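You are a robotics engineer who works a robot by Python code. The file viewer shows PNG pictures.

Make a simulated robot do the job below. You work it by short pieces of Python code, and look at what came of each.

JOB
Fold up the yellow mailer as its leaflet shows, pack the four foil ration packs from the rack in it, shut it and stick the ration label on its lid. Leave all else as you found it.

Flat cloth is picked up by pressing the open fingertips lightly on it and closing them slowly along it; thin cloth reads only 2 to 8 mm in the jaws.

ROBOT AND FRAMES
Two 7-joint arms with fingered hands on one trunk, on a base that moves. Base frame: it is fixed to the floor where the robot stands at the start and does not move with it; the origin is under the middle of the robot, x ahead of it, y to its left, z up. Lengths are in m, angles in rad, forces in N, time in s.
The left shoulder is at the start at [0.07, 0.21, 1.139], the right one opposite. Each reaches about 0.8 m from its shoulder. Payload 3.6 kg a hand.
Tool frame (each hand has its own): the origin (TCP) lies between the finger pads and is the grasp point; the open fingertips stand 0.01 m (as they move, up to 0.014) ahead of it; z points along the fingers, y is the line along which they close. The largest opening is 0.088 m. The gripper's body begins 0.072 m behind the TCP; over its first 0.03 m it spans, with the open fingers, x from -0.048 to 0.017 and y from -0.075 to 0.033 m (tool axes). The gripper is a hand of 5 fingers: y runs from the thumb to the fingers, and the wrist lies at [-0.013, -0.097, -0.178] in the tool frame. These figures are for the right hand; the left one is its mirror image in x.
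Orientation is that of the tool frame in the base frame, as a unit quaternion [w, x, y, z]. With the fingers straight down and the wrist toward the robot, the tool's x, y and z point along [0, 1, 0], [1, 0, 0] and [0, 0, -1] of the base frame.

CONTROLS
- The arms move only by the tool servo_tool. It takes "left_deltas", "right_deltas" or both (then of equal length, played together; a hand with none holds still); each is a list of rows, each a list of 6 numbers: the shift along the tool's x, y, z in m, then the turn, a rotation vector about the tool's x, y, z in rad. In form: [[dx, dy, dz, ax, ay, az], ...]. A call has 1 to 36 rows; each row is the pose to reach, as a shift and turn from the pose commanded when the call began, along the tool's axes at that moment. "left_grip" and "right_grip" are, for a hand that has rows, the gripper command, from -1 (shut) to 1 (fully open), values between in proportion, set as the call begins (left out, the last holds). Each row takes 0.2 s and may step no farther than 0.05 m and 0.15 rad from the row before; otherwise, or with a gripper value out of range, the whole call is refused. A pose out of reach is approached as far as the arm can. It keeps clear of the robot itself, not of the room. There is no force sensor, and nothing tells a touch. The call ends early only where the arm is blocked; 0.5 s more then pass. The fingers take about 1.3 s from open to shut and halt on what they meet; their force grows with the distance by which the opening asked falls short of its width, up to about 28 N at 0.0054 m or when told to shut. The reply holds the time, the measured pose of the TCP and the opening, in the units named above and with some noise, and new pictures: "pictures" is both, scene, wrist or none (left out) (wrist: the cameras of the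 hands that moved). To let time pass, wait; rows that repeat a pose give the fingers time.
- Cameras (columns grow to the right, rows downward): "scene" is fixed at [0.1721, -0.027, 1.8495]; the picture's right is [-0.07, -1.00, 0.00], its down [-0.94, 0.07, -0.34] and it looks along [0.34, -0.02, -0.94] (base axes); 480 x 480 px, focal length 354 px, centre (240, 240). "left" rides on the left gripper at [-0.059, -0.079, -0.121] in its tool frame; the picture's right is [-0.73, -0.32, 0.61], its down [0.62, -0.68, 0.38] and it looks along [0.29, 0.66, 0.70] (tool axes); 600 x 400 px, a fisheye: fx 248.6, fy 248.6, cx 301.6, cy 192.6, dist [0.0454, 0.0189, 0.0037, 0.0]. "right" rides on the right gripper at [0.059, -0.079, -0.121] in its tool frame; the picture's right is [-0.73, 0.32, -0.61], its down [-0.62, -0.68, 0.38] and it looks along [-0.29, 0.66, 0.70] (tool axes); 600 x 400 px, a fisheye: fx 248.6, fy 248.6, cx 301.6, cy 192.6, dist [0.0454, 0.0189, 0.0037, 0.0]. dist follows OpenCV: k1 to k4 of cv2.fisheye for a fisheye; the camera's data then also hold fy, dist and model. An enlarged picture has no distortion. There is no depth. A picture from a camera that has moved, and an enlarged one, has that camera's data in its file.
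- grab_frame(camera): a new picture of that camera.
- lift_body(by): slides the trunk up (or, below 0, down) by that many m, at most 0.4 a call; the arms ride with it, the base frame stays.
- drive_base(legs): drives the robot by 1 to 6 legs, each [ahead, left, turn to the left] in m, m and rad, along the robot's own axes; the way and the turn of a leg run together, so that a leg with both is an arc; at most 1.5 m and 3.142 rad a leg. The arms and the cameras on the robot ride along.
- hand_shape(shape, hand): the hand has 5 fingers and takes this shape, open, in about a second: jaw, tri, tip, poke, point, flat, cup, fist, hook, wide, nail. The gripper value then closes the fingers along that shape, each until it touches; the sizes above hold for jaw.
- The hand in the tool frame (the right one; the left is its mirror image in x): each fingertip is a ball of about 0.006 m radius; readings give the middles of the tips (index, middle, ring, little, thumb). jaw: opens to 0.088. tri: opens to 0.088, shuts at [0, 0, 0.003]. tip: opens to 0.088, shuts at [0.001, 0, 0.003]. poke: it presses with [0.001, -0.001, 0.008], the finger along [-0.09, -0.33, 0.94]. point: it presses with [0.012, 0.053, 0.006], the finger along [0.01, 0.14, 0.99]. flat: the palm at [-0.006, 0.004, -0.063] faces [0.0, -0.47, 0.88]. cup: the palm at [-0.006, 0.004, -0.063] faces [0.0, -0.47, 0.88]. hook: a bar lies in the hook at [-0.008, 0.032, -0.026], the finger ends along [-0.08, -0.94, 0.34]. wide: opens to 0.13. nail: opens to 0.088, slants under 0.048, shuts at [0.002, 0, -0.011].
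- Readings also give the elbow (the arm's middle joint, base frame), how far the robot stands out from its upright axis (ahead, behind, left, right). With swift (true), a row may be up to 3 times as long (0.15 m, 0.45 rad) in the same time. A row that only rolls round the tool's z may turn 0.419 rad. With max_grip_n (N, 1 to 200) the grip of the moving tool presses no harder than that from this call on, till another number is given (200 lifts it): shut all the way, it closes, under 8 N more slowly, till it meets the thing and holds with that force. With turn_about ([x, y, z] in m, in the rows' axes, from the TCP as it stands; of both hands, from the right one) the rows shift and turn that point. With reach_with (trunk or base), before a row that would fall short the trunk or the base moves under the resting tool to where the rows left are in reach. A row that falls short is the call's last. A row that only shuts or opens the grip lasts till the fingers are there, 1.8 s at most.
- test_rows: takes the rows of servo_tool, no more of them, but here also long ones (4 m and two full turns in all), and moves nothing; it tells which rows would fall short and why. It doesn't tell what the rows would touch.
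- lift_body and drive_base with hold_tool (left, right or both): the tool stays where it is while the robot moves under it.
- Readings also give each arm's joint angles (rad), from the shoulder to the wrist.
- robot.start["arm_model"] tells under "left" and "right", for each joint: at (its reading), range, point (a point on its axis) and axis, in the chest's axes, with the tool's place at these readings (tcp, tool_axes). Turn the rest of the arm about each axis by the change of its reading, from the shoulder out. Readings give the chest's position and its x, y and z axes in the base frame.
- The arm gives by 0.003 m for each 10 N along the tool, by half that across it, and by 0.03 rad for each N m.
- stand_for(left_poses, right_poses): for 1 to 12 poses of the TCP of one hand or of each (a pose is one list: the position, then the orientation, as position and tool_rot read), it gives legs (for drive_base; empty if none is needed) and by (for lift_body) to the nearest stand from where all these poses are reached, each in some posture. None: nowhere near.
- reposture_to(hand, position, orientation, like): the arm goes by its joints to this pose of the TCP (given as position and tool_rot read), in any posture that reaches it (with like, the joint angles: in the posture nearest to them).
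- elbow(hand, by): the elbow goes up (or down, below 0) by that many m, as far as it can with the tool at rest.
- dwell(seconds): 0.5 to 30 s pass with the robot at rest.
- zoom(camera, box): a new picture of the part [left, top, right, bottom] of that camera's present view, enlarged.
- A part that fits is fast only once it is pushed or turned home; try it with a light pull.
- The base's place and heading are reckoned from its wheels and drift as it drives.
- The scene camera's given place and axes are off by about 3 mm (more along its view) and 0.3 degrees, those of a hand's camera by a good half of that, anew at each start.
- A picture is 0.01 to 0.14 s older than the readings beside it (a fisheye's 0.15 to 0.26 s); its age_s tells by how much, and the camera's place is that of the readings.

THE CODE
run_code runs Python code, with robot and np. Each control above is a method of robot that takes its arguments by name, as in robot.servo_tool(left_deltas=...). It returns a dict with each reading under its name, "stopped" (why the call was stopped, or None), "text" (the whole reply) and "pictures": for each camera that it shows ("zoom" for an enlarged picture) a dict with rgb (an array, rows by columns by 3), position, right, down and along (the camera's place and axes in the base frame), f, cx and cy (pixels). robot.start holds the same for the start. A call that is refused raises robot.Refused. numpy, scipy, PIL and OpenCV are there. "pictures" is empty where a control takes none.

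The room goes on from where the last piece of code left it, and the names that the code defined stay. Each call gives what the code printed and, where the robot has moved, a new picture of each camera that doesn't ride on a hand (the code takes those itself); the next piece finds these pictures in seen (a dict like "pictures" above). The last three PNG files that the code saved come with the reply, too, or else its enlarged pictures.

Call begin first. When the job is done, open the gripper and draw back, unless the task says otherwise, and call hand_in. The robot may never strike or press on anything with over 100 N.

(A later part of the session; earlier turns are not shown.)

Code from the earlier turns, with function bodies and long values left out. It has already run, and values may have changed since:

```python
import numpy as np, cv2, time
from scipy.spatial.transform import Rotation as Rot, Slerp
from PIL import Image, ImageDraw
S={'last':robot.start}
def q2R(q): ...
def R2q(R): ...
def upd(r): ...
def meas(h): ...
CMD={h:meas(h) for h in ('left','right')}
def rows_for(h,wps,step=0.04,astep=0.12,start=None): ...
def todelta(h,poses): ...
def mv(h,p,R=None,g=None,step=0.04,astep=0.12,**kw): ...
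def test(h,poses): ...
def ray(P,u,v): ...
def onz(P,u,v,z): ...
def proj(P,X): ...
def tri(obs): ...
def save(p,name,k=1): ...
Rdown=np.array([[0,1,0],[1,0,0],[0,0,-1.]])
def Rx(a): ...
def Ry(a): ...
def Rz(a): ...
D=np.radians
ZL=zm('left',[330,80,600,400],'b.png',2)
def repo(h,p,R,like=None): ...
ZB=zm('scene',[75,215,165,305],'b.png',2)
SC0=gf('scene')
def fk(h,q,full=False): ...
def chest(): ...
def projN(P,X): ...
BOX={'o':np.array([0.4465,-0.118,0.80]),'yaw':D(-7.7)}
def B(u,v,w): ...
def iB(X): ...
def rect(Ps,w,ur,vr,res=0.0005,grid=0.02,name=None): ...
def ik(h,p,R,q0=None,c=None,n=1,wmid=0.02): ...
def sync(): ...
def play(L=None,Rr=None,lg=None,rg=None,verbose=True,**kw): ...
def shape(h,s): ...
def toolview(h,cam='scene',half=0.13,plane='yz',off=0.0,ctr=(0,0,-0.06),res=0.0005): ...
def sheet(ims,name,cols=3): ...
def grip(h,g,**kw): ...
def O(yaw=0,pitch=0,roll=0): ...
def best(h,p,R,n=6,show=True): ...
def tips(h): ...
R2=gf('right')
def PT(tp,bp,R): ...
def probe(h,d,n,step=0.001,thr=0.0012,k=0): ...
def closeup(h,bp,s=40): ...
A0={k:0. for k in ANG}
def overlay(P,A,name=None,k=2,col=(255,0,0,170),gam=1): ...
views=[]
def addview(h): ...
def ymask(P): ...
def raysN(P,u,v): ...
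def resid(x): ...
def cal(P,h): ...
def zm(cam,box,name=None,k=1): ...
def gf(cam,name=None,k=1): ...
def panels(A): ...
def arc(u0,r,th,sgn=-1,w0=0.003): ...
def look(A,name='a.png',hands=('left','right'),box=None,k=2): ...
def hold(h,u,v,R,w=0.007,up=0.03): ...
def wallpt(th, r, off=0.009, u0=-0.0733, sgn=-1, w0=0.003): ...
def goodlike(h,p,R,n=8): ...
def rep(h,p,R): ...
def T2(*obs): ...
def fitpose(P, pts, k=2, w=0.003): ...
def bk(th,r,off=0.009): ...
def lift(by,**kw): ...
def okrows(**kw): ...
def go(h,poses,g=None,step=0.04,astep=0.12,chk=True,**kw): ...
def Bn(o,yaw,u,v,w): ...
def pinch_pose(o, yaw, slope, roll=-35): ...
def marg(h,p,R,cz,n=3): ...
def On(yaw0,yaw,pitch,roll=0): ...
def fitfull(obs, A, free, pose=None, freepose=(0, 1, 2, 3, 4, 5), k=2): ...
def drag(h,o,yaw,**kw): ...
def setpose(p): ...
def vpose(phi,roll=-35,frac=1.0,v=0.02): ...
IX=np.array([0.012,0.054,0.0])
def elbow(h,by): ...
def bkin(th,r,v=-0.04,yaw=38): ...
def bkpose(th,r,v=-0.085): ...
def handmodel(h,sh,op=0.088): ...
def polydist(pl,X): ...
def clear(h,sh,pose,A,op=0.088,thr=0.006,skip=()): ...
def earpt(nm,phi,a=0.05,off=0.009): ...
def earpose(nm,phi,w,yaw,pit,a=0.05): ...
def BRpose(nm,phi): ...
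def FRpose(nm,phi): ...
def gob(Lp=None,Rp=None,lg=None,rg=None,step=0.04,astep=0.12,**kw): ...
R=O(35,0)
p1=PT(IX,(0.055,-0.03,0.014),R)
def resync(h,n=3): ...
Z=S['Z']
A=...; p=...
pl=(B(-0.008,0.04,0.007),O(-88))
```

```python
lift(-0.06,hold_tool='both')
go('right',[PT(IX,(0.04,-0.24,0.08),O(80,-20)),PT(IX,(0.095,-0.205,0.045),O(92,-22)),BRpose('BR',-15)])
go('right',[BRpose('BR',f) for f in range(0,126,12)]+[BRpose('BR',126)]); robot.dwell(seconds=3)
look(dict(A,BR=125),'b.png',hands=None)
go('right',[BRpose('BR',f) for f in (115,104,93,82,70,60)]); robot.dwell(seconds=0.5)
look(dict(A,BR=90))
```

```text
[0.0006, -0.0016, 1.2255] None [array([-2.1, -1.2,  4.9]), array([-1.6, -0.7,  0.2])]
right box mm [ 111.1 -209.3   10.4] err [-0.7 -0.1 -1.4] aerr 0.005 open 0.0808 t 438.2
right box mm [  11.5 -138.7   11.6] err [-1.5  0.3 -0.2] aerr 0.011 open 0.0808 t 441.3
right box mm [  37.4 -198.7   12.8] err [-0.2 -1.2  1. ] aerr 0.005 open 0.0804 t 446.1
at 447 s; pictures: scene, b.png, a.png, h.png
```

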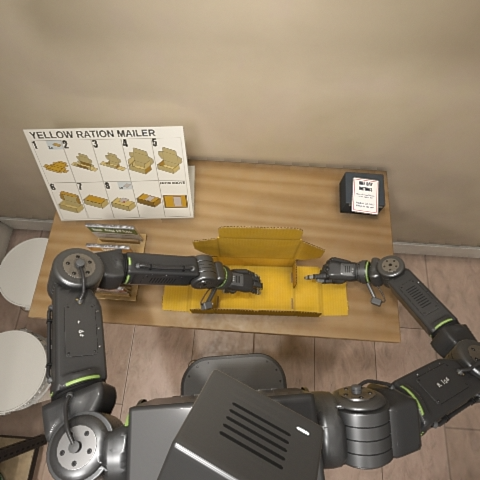

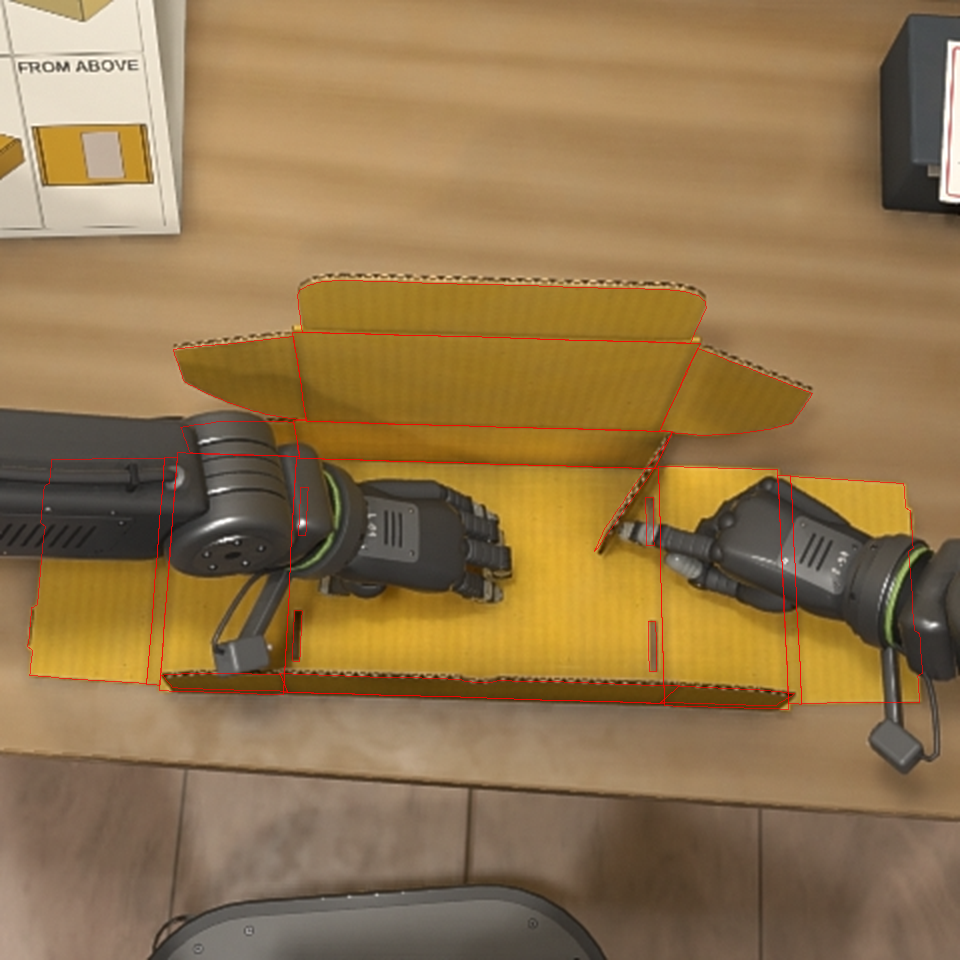

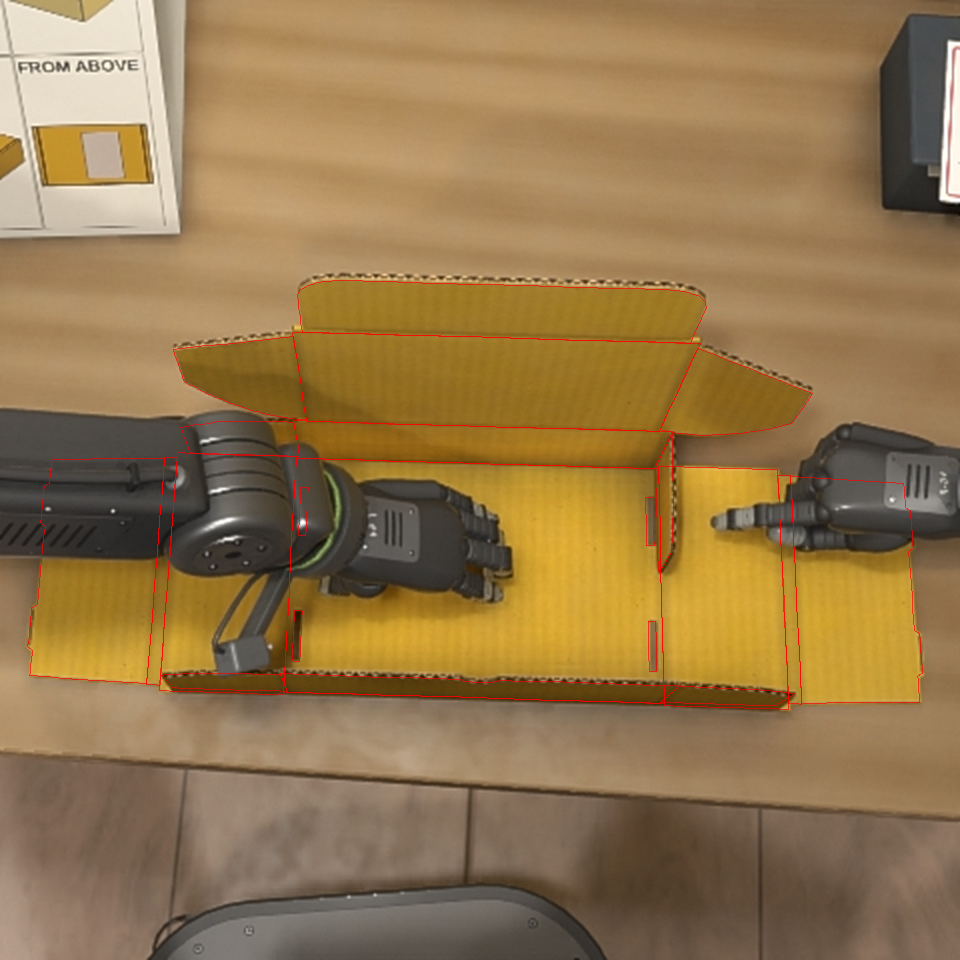

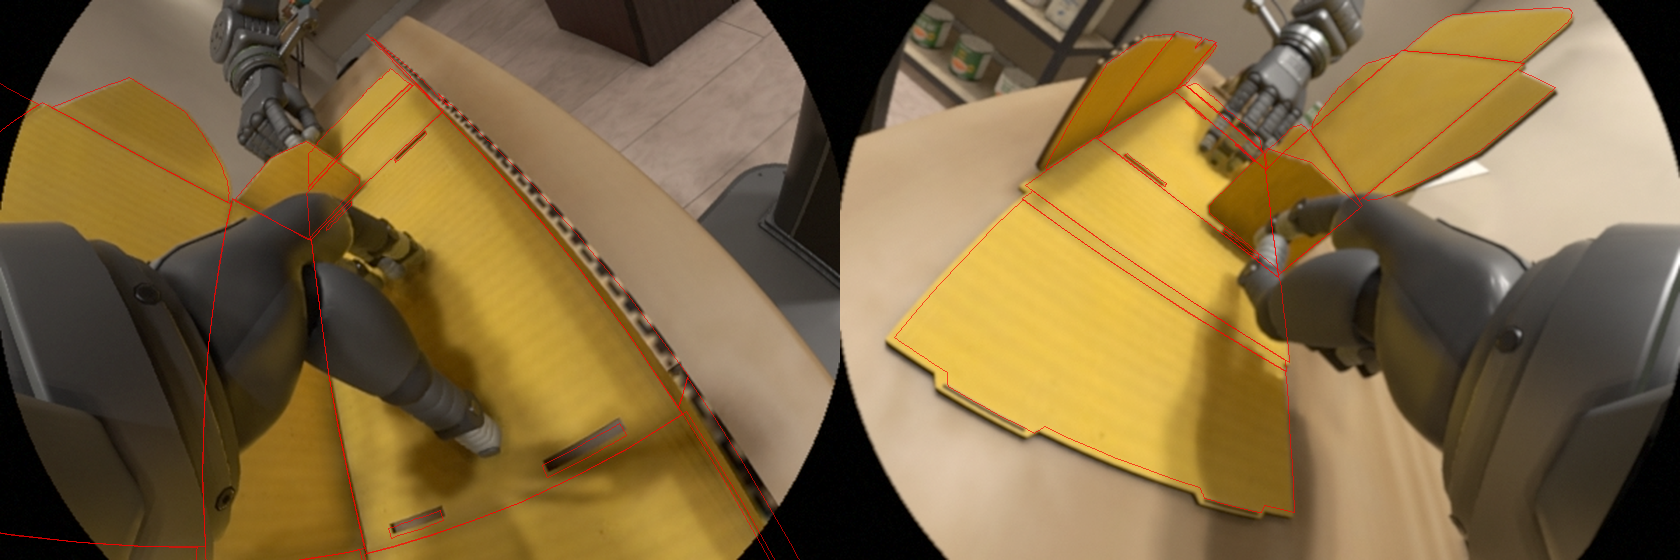

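```python
A['BR']=90
go('right',[PT(IX,(0.0,-0.215,0.05),O(75,-15)),PT(IX,(-0.098,-0.21,0.045),O(60,-5)),FRpose('FR',-15)])
go('right',[FRpose('FR',f) for f in range(0,126,12)]+[FRpose('FR',126)]); robot.dwell(seconds=3)
look(dict(A,FR=125),'b.png',hands=None)
go('right',[FRpose('FR',f) for f in (115,104,93,82,70,60)]); 
go('right',[PT(IX,(-0.03,-0.21,0.08),O(70,-10))])
look(dict(A,FR=90))
```

```text
right box mm [-115.  -212.7   29.1] err [ 1.4 -1.5 -1.2] aerr 0.006 open 0.0804 t 449.9
right box mm [ -27.  -145.5   57.9] err [ 0.9 -2.9 -1.1] aerr 0.008 open 0.0804 t 452.9
right box mm [ -41.9 -200.3   39.4] err [ 2.7 -0.4 -1.2] aerr 0.006 open 0.0805 t 457.7
right box mm [ -36.3 -266.9   69.8] err [ 0.6 -2.8 -0.8] aerr 0.010 open 0.0805 t 459.2
at 459 s; pictures: scene, b.png, a.png, h.png
```

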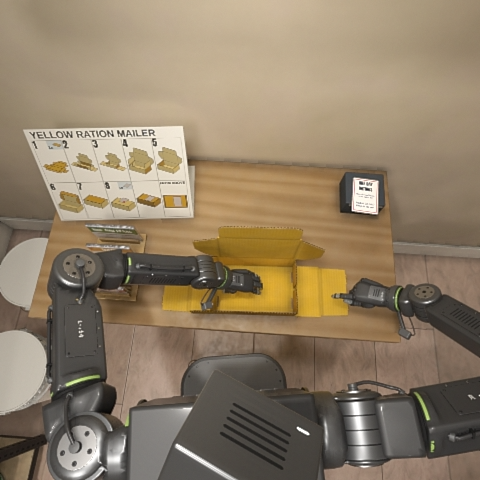

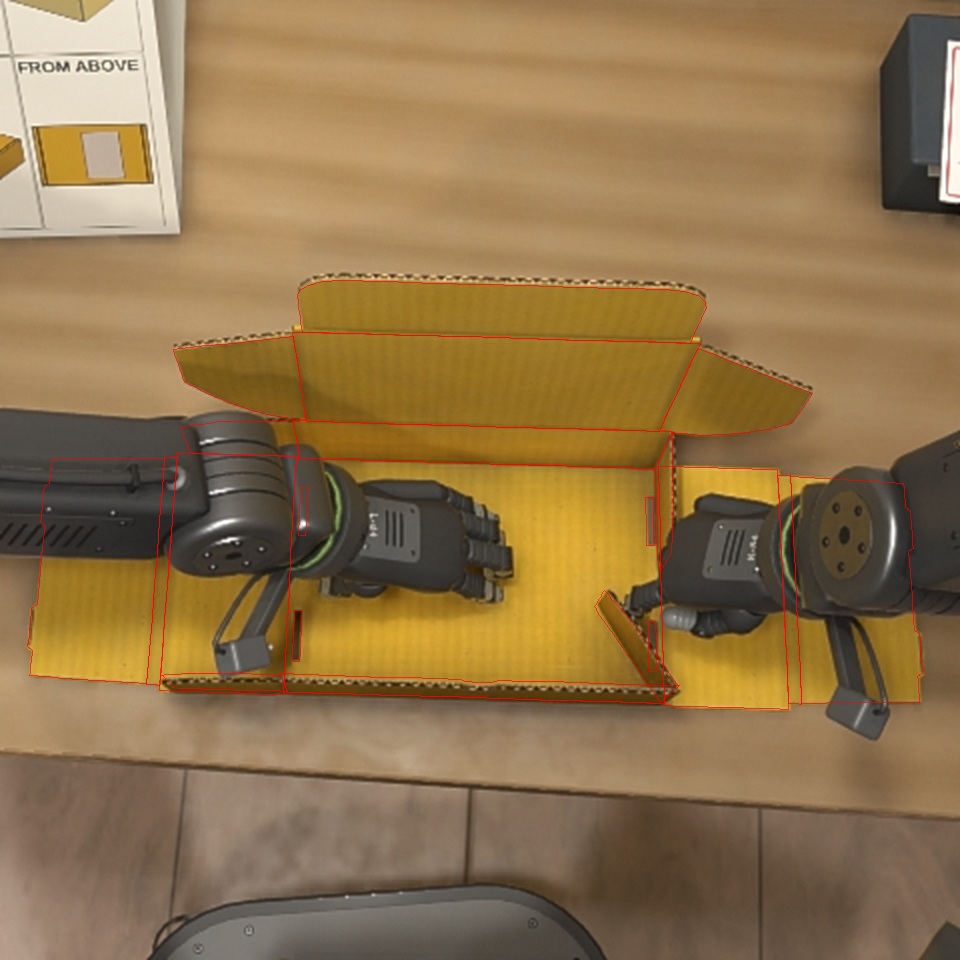

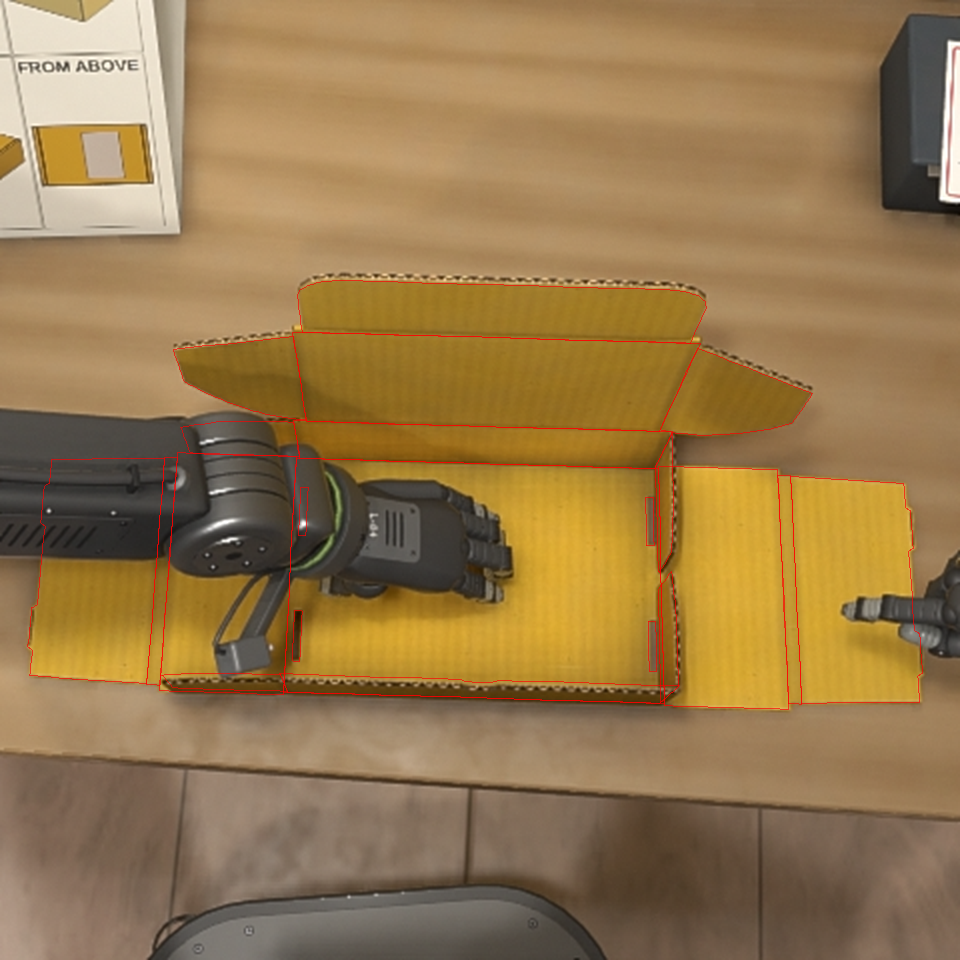

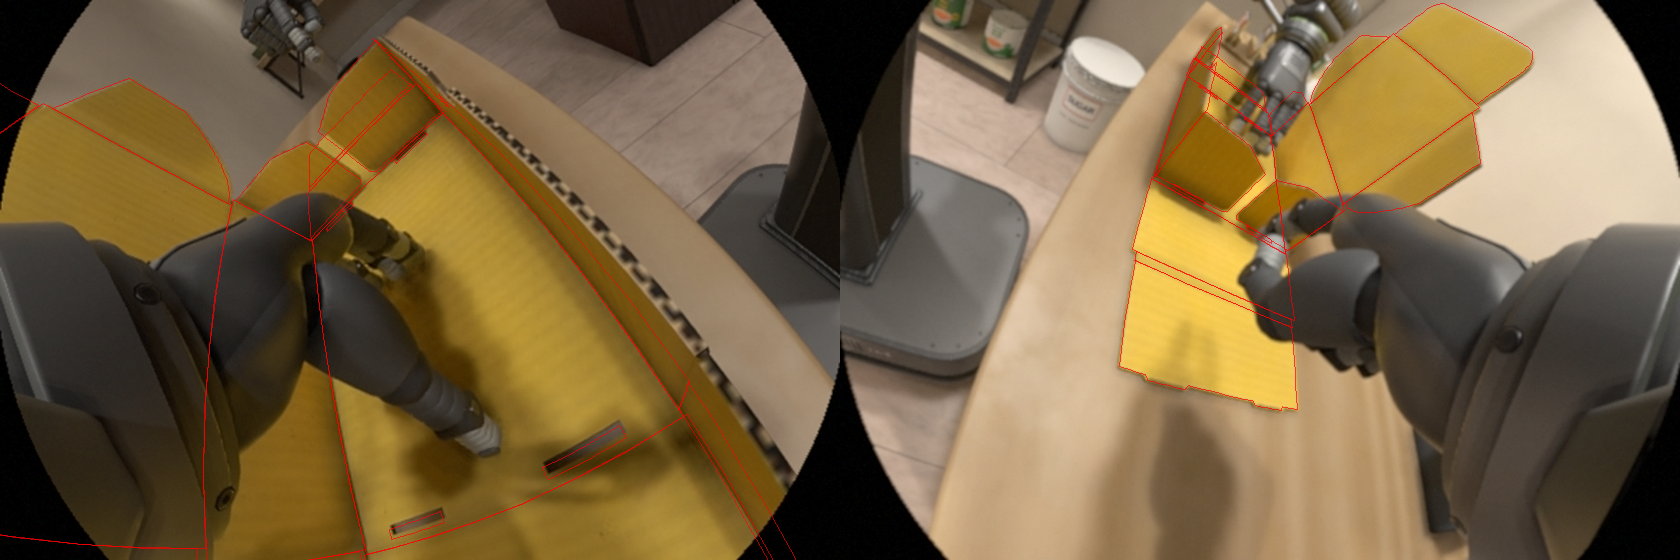

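```python
A['FR']=90; A['F']=88
go('left',[(B(-0.008,0.04,0.12),O(-88)),(B(-0.03,0.22,0.2),O(-50))])
RV=O(35,-10)
rows=rows_for('left',[(np.array([0.40,0.22,1.02]),Rz(D(25))@Rdown)])
print(okrows(left=rows),S['last']['left_joint angles'])
best('left',[0.40,0.20,1.0],Rz(D(10))@Rdown)
```

```text
left box mm [-29.2 219.1 201.8] err [ 0.8 -0.9  1.8] aerr 0.005 open 0.0856 t 461.5
NOT RUN: ['left hand would fall short: row 5, 6, 7, 8, 9, 10, 11, 12 (row 5: joint 4 at its end (1 is at the shoulder); short by 0.008 m and 0.122 rad; the last pose is in reach with the trunk moved by 0.05 m; with reach_with the robot looks for a place from which the rows are in reach)']
False [1.843, 1.138, -2.066, 2.417, 1.187, -0.71, 0.445]
[]
at 462 s; pictures: scene
```

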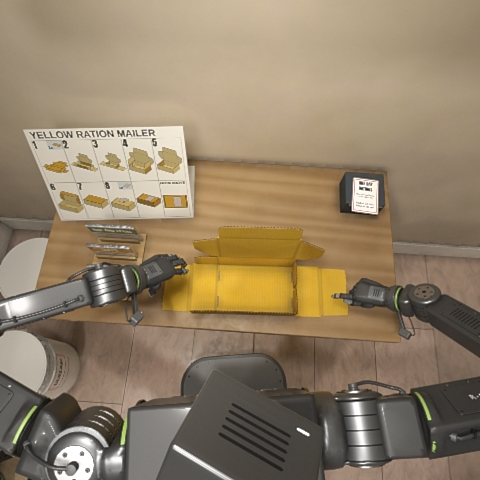

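```python
ZB=cal(ZB,'scene')
PL=gf('left','a.png',2)
V7=cal(views[7],'left'); Image.fromarray(V7['rgb'][260:400,280:440]).resize((1120,980),Image.LANCZOS).save('b.png')
ZLc=cal(ZL,'left'); Image.fromarray(ZLc['rgb'][380:520,220:340]).resize((840,980),Image.LANCZOS).save('c.png')
```

```text
at 462 s; pictures: a.png, b.png, c.png
```

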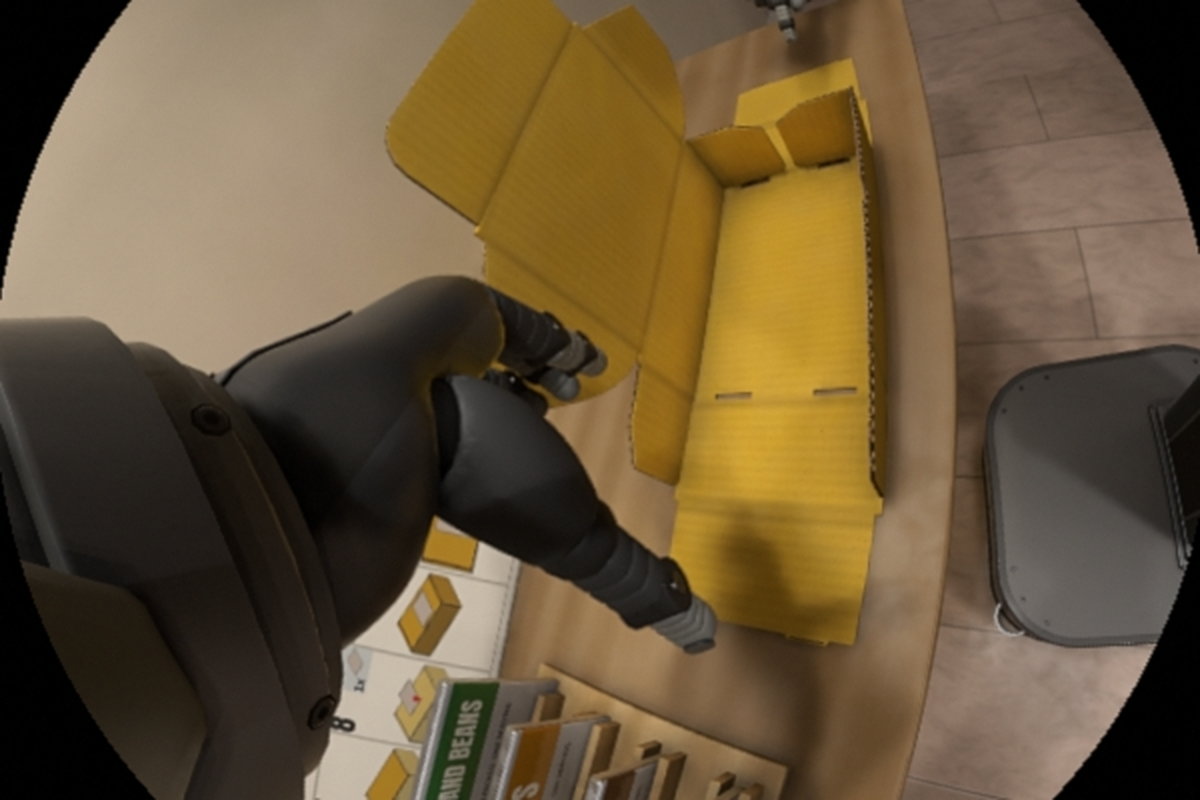

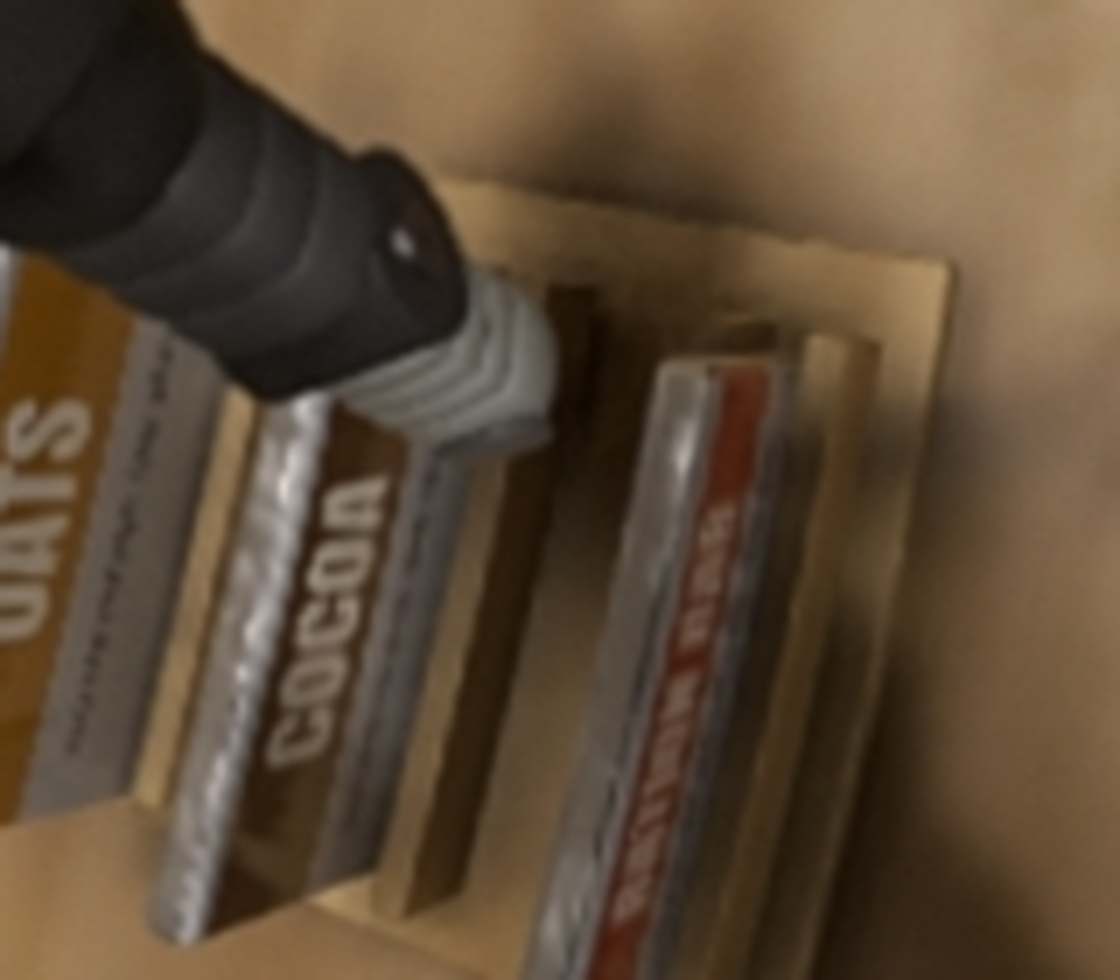

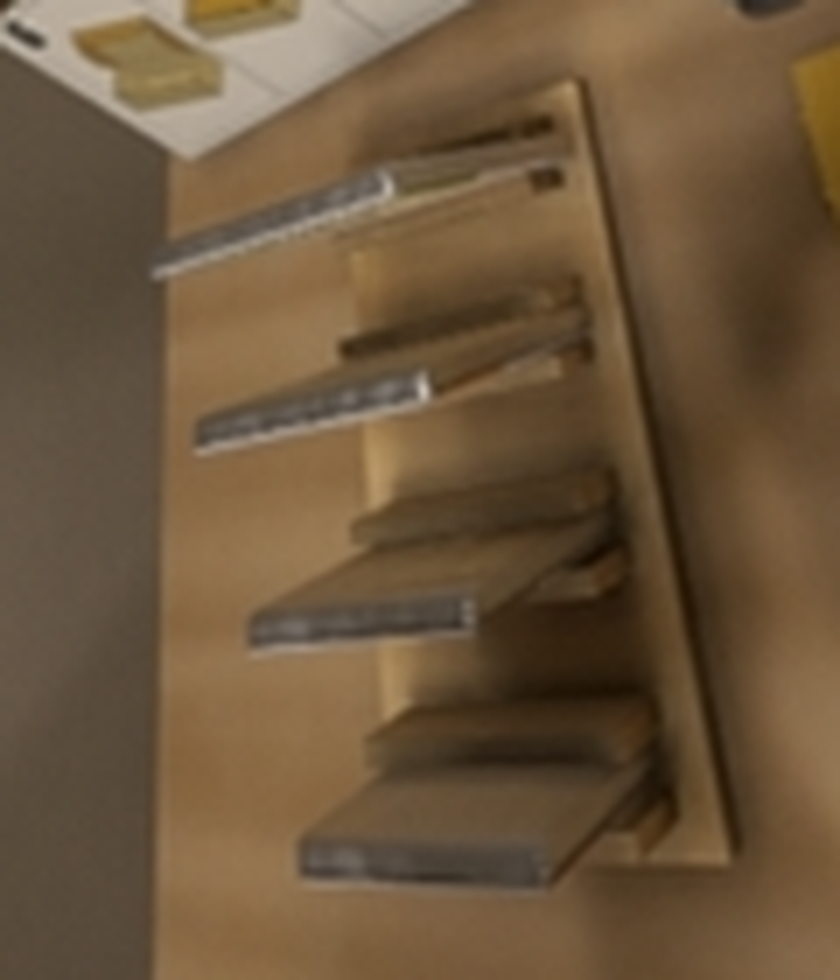

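```python
sc={'rice':[(628,152),(630,118),(108,118),(113,88)],'oats':[(580,362),(582,333),(115,331),(119,303)],'cocoa':[(533,579),(537,548),(125,552),(130,523)],'bar':[(519,801),(521,768),(108,775),(112,744)]}
lc={'rice':[(394,196),(388,172),(152,279),(155,258)],'oats':[(430,402),(426,371),(196,455),(197,422)],'cocoa':[(476,636),(472,597),(248,657),(250,618)],'bar':[(552,888),(545,843),(300,886),(301,840)]}
PK_={}
for n in sc:
    Xs=[]
    for a,b in zip(sc[n],lc[n]):
        X,e=tri([(ZB,a[0]/2,a[1]/2),(ZLc,220+b[0]/7,380+b[1]/7)]); Xs.append(X)
    Xs=np.array(Xs); PK_[n]=Xs
    d=(Xs[2]+Xs[3]-Xs[0]-Xs[1])/2
    print(n,'ctr',Xs.mean(0),'len',np.linalg.norm(d).round(4),'yaw',np.degrees(np.arctan2(-d[0],d[1])).round(1),'thick',np.linalg.norm((Xs[1]+Xs[3]-Xs[0]-Xs[2])/2).round(4),'err',np.round(e,4)); print(np.round([iB(X)*1000 for X in Xs]).tolist())
print('rack base',[np.round(onz(ZB,a/2,b/2,0.81),3) for a,b in ((655,915),(768,203),(110,878))])
SCn=gf('scene')
print('leaflet',tri([(SCn,186,126),(PL,0,0)])[0] if 0 else '',onz(SCn,193.5,217.5,0.8),onz(SCn,61,220,0.8))
```

```text
rice ctr [0.5699 0.3084 0.9155] len 0.138 yaw -7.6 thick 0.0077 err [0.0025 0.0025]
[[137.0, 347.0, 114.0], [145.0, 347.0, 117.0], [142.0, 485.0, 116.0], [149.0, 485.0, 115.0]]
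oats ctr [0.5161 0.3161 0.9003] len 0.1233 yaw -7.9 thick 0.0083 err [0.0016 0.0016]
[[83.0, 357.0, 101.0], [91.0, 357.0, 100.0], [87.0, 479.0, 101.0], [96.0, 481.0, 99.0]]
cocoa ctr [0.4615 0.3231 0.8844] len 0.1081 yaw -7.9 thick 0.0084 err [0.0016 0.0016]
[[28.0, 366.0, 85.0], [36.0, 366.0, 84.0], [32.0, 473.0, 85.0], [40.0, 474.0, 83.0]]
bar ctr [0.4074 0.3311 0.8652] len 0.1081 yaw -7.4 thick 0.0085 err [0.0019 0.0019]
[[-26.0, 368.0, 65.0], [-18.0, 368.0, 65.0], [-24.0, 476.0, 67.0], [-15.0, 477.0, 64.0]]
rack base [array([0.376, 0.258, 0.81 ]), array([0.582, 0.23 , 0.81 ]), array([0.396, 0.407, 0.81 ])]
leaflet  [0.632  0.0852 0.8   ] [0.6535 0.5064 0.8   ]
at 462 s; pictures: none, as the robot has not moved
```

```python
OBS={}
for n,Xs in PK_.items():
    a=(Xs[0]+Xs[1])/2; b=(Xs[2]+Xs[3])/2; z=Xs[:,2].mean()
    OBS[n]=(np.array([[a[0],a[1],z],[b[0],b[1],z],[b[0],b[1],0.805],[a[0],a[1],0.805]]),0.005)
OBS['rack']=(np.array([[0.376,0.258,0.82],[0.582,0.23,0.82],[0.602,0.379,0.82],[0.396,0.407,0.82]]),0.008)
Z0=cal(SC0,'scene'); 
Xt,e=tri([(Z0,183,127),(cal(R2,'right'),0,0)]) if 0 else (None,None)
OBS['leaflet']=(np.array([[0.632,0.085,0.8],[0.6535,0.506,0.8],[0.715,0.503,1.08],[0.694,0.082,1.08]]),0.004)
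dc=[onz(SCn,*uv,0.8) for uv in ((340.3,212.5),(340.5,184))]; print(dc, [proj(SCn,x) for x in OBS['leaflet'][0]])
tp=lambda u,v,w: np.r_[0.4476,-0.1236,0.8]+Rz(D(-7.33))@np.array([u,v,w])
OBS['dispTop']=(np.array([tp(0.17,-0.235,0.085),tp(0.31,-0.235,0.085),tp(0.31,-0.36,0.085),tp(0.17,-0.36,0.085)]),0.008)
OBS['dispFront']=(np.array([tp(0.2,-0.235,0.0),tp(0.2,-0.235,0.085),tp(0.2,-0.36,0.085),tp(0.2,-0.36,0.0)]),0.003)
OBS['dispSide']=(np.array([tp(0.2,-0.235,0.0),tp(0.2,-0.235,0.085),tp(0.31,-0.235,0.085),tp(0.31,-0.235,0.0)]),0.003)
_clear=clear
def clear(h,sh,pose,A,op=0.088,thr=0.006,skip=(),othr=0.015):
    s=_clear(h,sh,pose,A,op,thr,skip)
    N,X=handmodel(h,sh,op); p,R=pose; W=X[:,:3]@R.T+p; out=[]
    for nm,(pl,t) in OBS.items():
        d=polydist(pl,W)-X[:,3]-t; i=np.argmin(d)
        if d[i]<othr: out.append('**%s/%s:%.0f'%(N[i],nm,d[i]*1000))
    return s+' '+' '.join(out)
def BLpose(phi): return earpose('BL',phi,0.032,np.interp(phi,[0,50,125],[92,82,62]),np.interp(phi,[0,60,125],[-8,-12,-20]),0.052)
for phi in (-15,0,30,45,60,75,90,110,125): print('BL',phi,clear('left','point',BLpose(phi),dict(A,BL=max(phi,0))))
for phi in (-15,0,30,60,90,110,125): print('FL',phi,clear('left','point',FRpose('FL',phi),dict(A,BL=90,FL=max(phi,0))))
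print(clear('right','jaw',(B(-0.008,-0.03,0.011),O(88)),A))
```

```text
[array([ 0.6158, -0.3864,  0.8   ]), array([ 0.718 , -0.4044,  0.8   ])] [array([193.5657, 217.4975]), array([ 61.1321, 219.9976]), array([ 11.7482, 153.6122]), array([180.5861, 150.5682])]
BL -15  
BL 0 idx2/BL:1 idx1/BL:1 idx0/BL:3 thb2/BL:6 
BL 30 idx2/BL:1 idx1/BL:3 
BL 45 idx2/BL:1 idx1/BL:3 
BL 60 idx2/BL:1 idx1/BL:4 
BL 75 idx2/BL:1 idx1/BL:5 
BL 90 idx2/BL:2 idx1/BL:5 
BL 110 idx2/BL:2 
BL 125 idx2/BL:2 
FL -15  
FL 0 idx1/FL:0 idx2/FL:0 idx0/FL:3 
FL 30 idx2/FL:1 idx1/FL:1 idx0/FL:5 
FL 60 idx2/FL:1 idx1/FL:1 idx0/FL:5 
FL 90 idx2/FL:2 idx1/FL:2 idx0/FL:5 
FL 110 idx1/FL:2 idx2/FL:2 idx0/FL:5 
FL 125 idx2/FL:2 idx1/FL:3 idx0/FL:6 
idx2/floor:-1 mid2/floor:-1 thb2/floor:-0 ring2/floor:1 idx2/table:3 mid2/table:3 thb2/table:4 ring2/table:5
at 462 s; pictures: none, as the robot has not moved
```

```python
a,b=OBS['leaflet'][0][:2]; e=(b-a)/np.linalg.norm(b-a); o,d=ray(SCn,183,127); t1=o+d*((a-o)@e)/(d@e); print(t1)
o,d=ray(SCn,24,128); t2=o+d*((b-o)@e)/(d@e); print(t2); OBS['leaflet']=(np.array([a,b,t2,t2-(b-a)]),0.004)
go('right',[(B(-0.02,-0.22,0.13),O(80))]); shape('right','jaw')
go('right',[(B(-0.008,-0.03,0.12),O(88)),(B(-0.008,-0.03,0.05),O(88))],g=1)
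hold('right',-0.008,-0.03,O(88),w=0.0065); print(S['last']['right_joint angles'])
shape('left','point'); IXL=IX*[-1,1,1]
print(clear('left','point',PT(IXL,(0.097,0.2,0.05),O(-88,-5)),A),clear('left','point',PT(IXL,(0.03,0.2,0.08),O(-80,-5)),A))
go('left',[PT(IXL,(0.03,0.2,0.08),O(-80,-5)),PT(IXL,(0.097,0.2,0.05),O(-88,-5)),BLpose(-15)])
go('left',[BLpose(f) for f in range(0,126,12)]+[BLpose(126)]); robot.dwell(seconds=3)
go('left',[BLpose(f) for f in (115,104,93,82,70,60)]); robot.dwell(seconds=0.5)
look(dict(A,BL=90))
```

```text
[0.7808 0.0774 1.0592]
[0.8091 0.4981 1.0569]
right box mm [ -18.  -223.   130.7] err [ 2.  -3.   0.7] aerr 0.007 open 0.0805 t 462.7
right jaw [[0.005, 0.0499, 0.0025], [-0.0088, 0.0471, 0.004], [-0.0228, 0.0429, 0.0024], [-0.0348, 0.0417, -0.013], [0.0011, -0.0471, 0.0018]] 0.0796 None
right box mm [ -7.3 -29.   49.8] err [ 0.7  1.  -0.2] aerr 0.008 open 0.0804 t 466.7
right box mm [ -5.2 -30.   10.7] err [ 2.8 -0.   4.2] aerr 0.016 open 0.0794 t 469.7
[0.335, 0.824, -0.838, 1.948, 1.206, -1.002, -0.735]
left point [[-0.0113, 0.0495, 0.0024], [0.0089, -0.0066, -0.0435], [0.0206, -0.0088, -0.0481], [0.0315, -0.0096, -0.0502], [-0.0151, 0.0276, -0.0224]] 0.0002 None
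   
left box mm [108.  213.6  24.3] err [-1.3  0.3 -0.2] aerr 0.007 open 0.0002 t 474.3
left box mm [ 12.3 138.7  13.9] err [-0.4 -0.8  0.4] aerr 0.006 open 0.0805 t 479.1
left box mm [ 36.7 199.   21. ] err [ 1.9 -1.3  0.2] aerr 0.002 open 0.0001 t 485.1
at 489 s; pictures: scene, a.png, h.png
```

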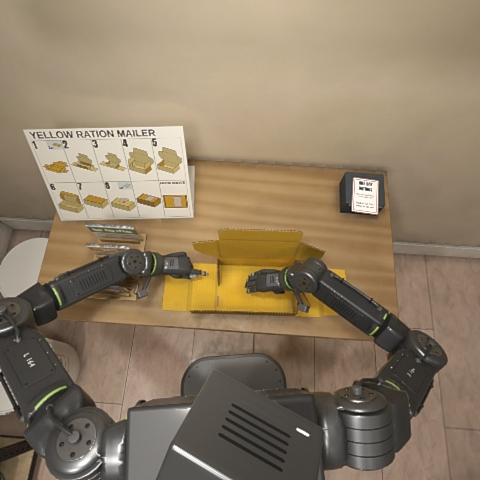

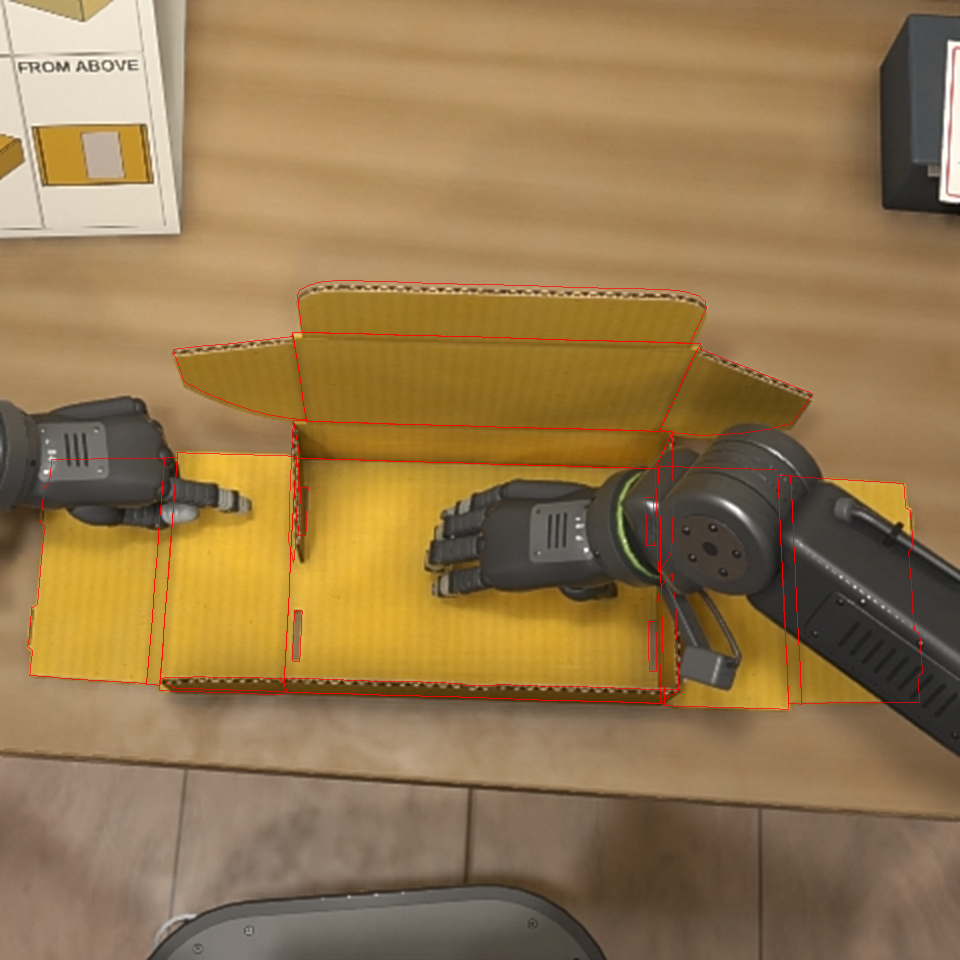

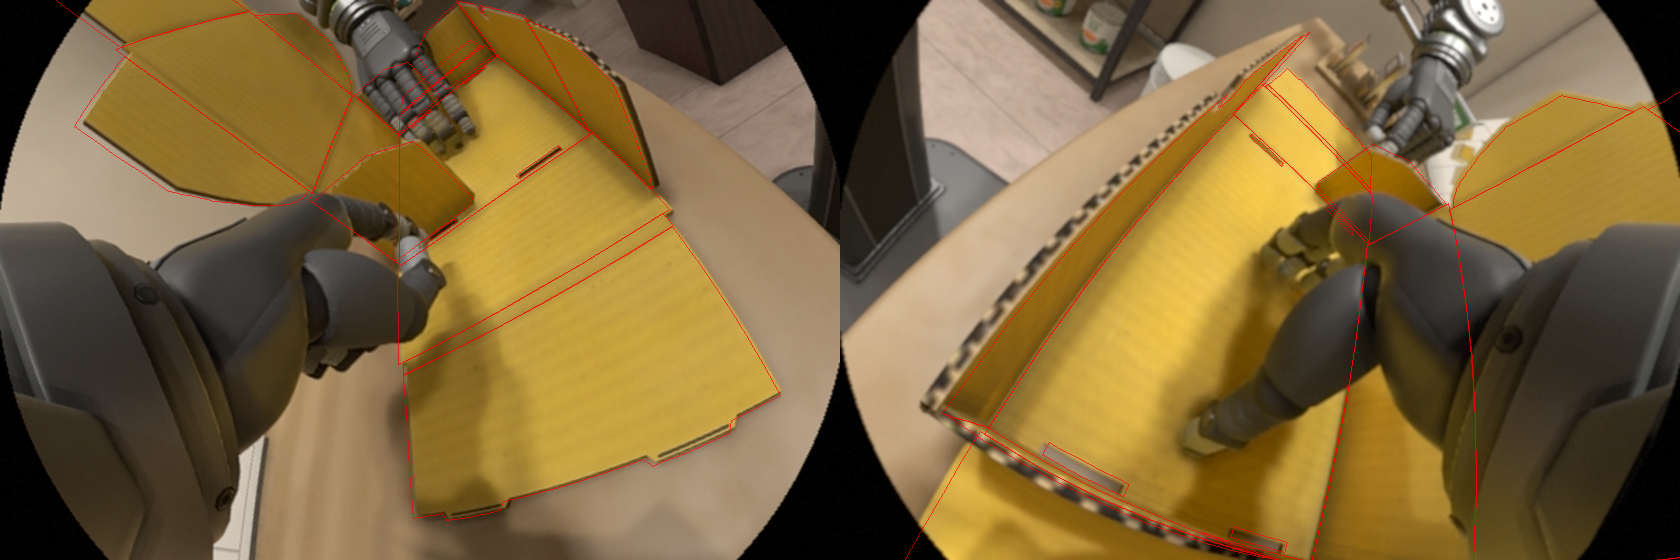

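```python
A['BL']=91; A['Bk']=90
go('left',[PT(IXL,(0.0,0.215,0.05),O(-75,-10)),PT(IXL,(-0.098,0.21,0.045),O(-60,-5)),FRpose('FL',-15)])
go('left',[FRpose('FL',f) for f in range(0,126,12)]+[FRpose('FL',125)]); robot.dwell(seconds=3)
go('left',[FRpose('FL',f) for f in (115,104,93,82,70,60)]); 
go('left',[PT(IXL,(-0.03,0.2,0.08),O(-70,-5))])
A['FL']=90
look(A)
```

```text
left box mm [-116.9  210.    31.8] err [-0.4 -1.3  1.5] aerr 0.005 open 0.0001 t 493.1
left box mm [-26.  143.6  59.9] err [1.4 0.1 0.9] aerr 0.005 open 0.0001 t 496.8
left box mm [-45.3 199.5  39.7] err [-0.7 -0.5 -0.9] aerr 0.003 open 0.0001 t 502.9
left box mm [-35.6 253.1  75.9] err [ 1.6 -1.6  0.6] aerr 0.004 open 0.0001 t 504.6
at 507 s; pictures: scene, a.png, h.png
```

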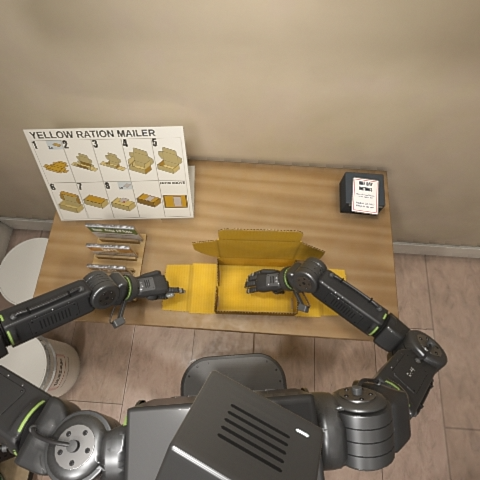

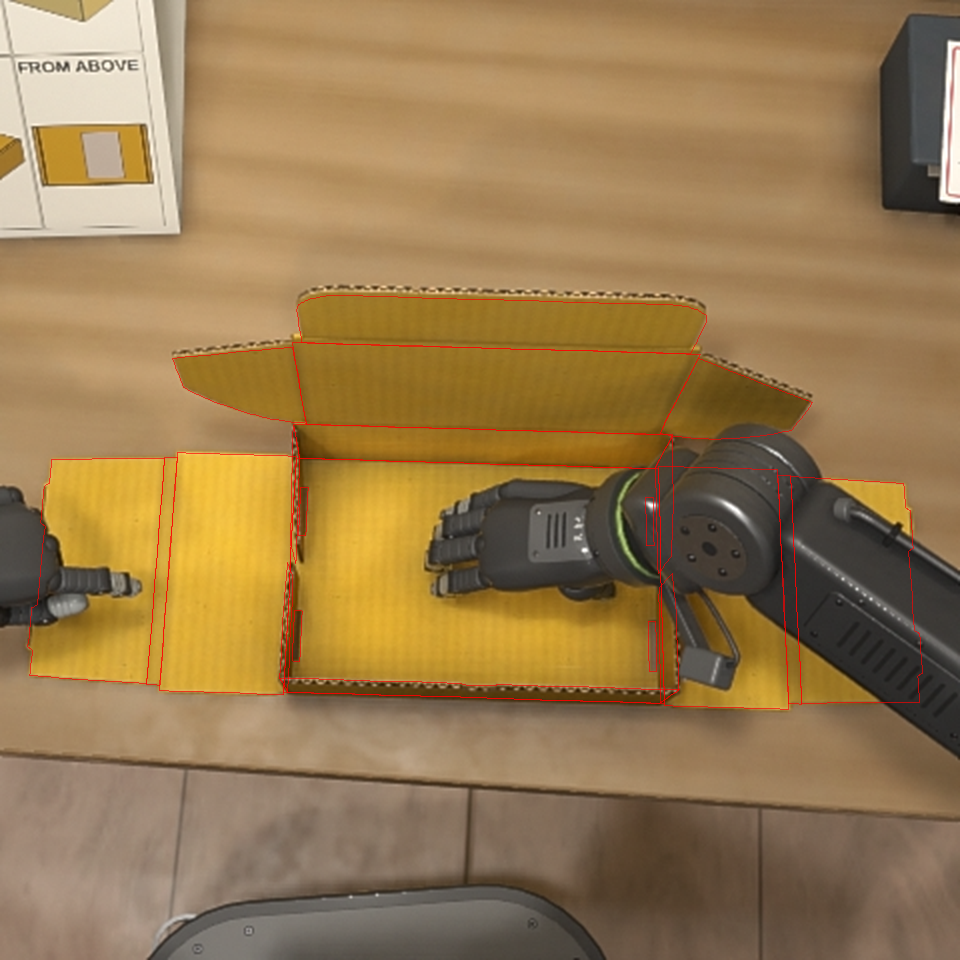

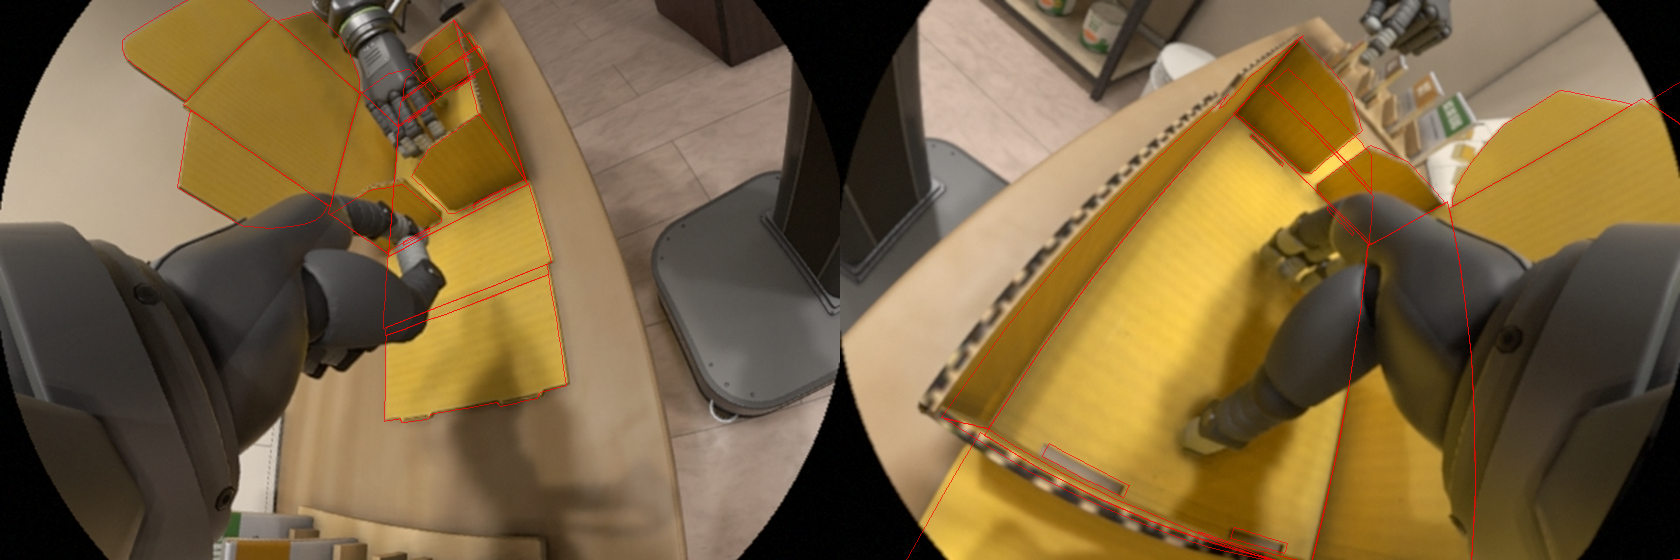

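```python
def sidept(s,th,r,off=0.009):
    c,sn=np.cos(D(th)),np.sin(D(th)); return s*(0.1149+r*c+off*sn), 0.003+r*sn-off*c
RLs=O(-55,-10)
def lpose(th,r,off,R=RLs,u=0.0):
    v,w=sidept(1,th,r,off); return PT(IXL,(u,v,w),R)
p0=PT(IXL,(0.0,0.283,0.0058),RLs); print(clear('left','point',p0,A)); print(clear('left','point',lpose(30,0.154,0),dict(A,SL=28)))
mv('right',CMD['right'][0]+[0,0,-0.001])
go('left',[PT(IXL,(0.0,0.284,0.03),RLs)]); go('left',[p0],step=0.008)
print(np.round(tips('left')[0]*1000,1))
go('left',[PT(IXL,(0.0,0.269,0.0058),RLs)],step=0.003); print(np.round(tips('left')[0]*1000,1))
go('left',[lpose(th,0.1538,0,O(-55,-10-th*0.4)) for th in (2.5,4.5,7,10,13,17,21,25)]); print(np.round(tips('left')[0]*1000,1))
look(dict(A,SL=23))
```

```text
idx2/table:-0 **palm0/cocoa:12 **palm0/bar:-4 **ring1/rack:-10
idx2/IL:-2 idx1/IL:5 
right box mm [ -6.2 -28.5  10.9] err [1.8 1.5 5.4] aerr 0.020 open 0.0788 t 509.5
left box mm [-21.7 332.8  19.5] err [-1.  -1.7 -1.1] aerr 0.007 open 0.0001 t 511.6
left box mm [-21.2 333.2  -4.2] err [-0.6 -0.2 -0.6] aerr 0.007 open 0.0001 t 513.6
[ -1.  283.3   4.9]
left box mm [-20.9 320.9  -3.1] err [-0.2  1.4  0.5] aerr 0.011 open 0.0804 t 516.0
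[ -0.5 277.2   4.6]
left box mm [-19.  302.3  49.8] err [ 0.3 -0.4  0.3] aerr 0.004 open 0.0804 t 518.3
[ -0.5 254.7  68.5]
at 518 s; pictures: scene, a.png, h.png
```

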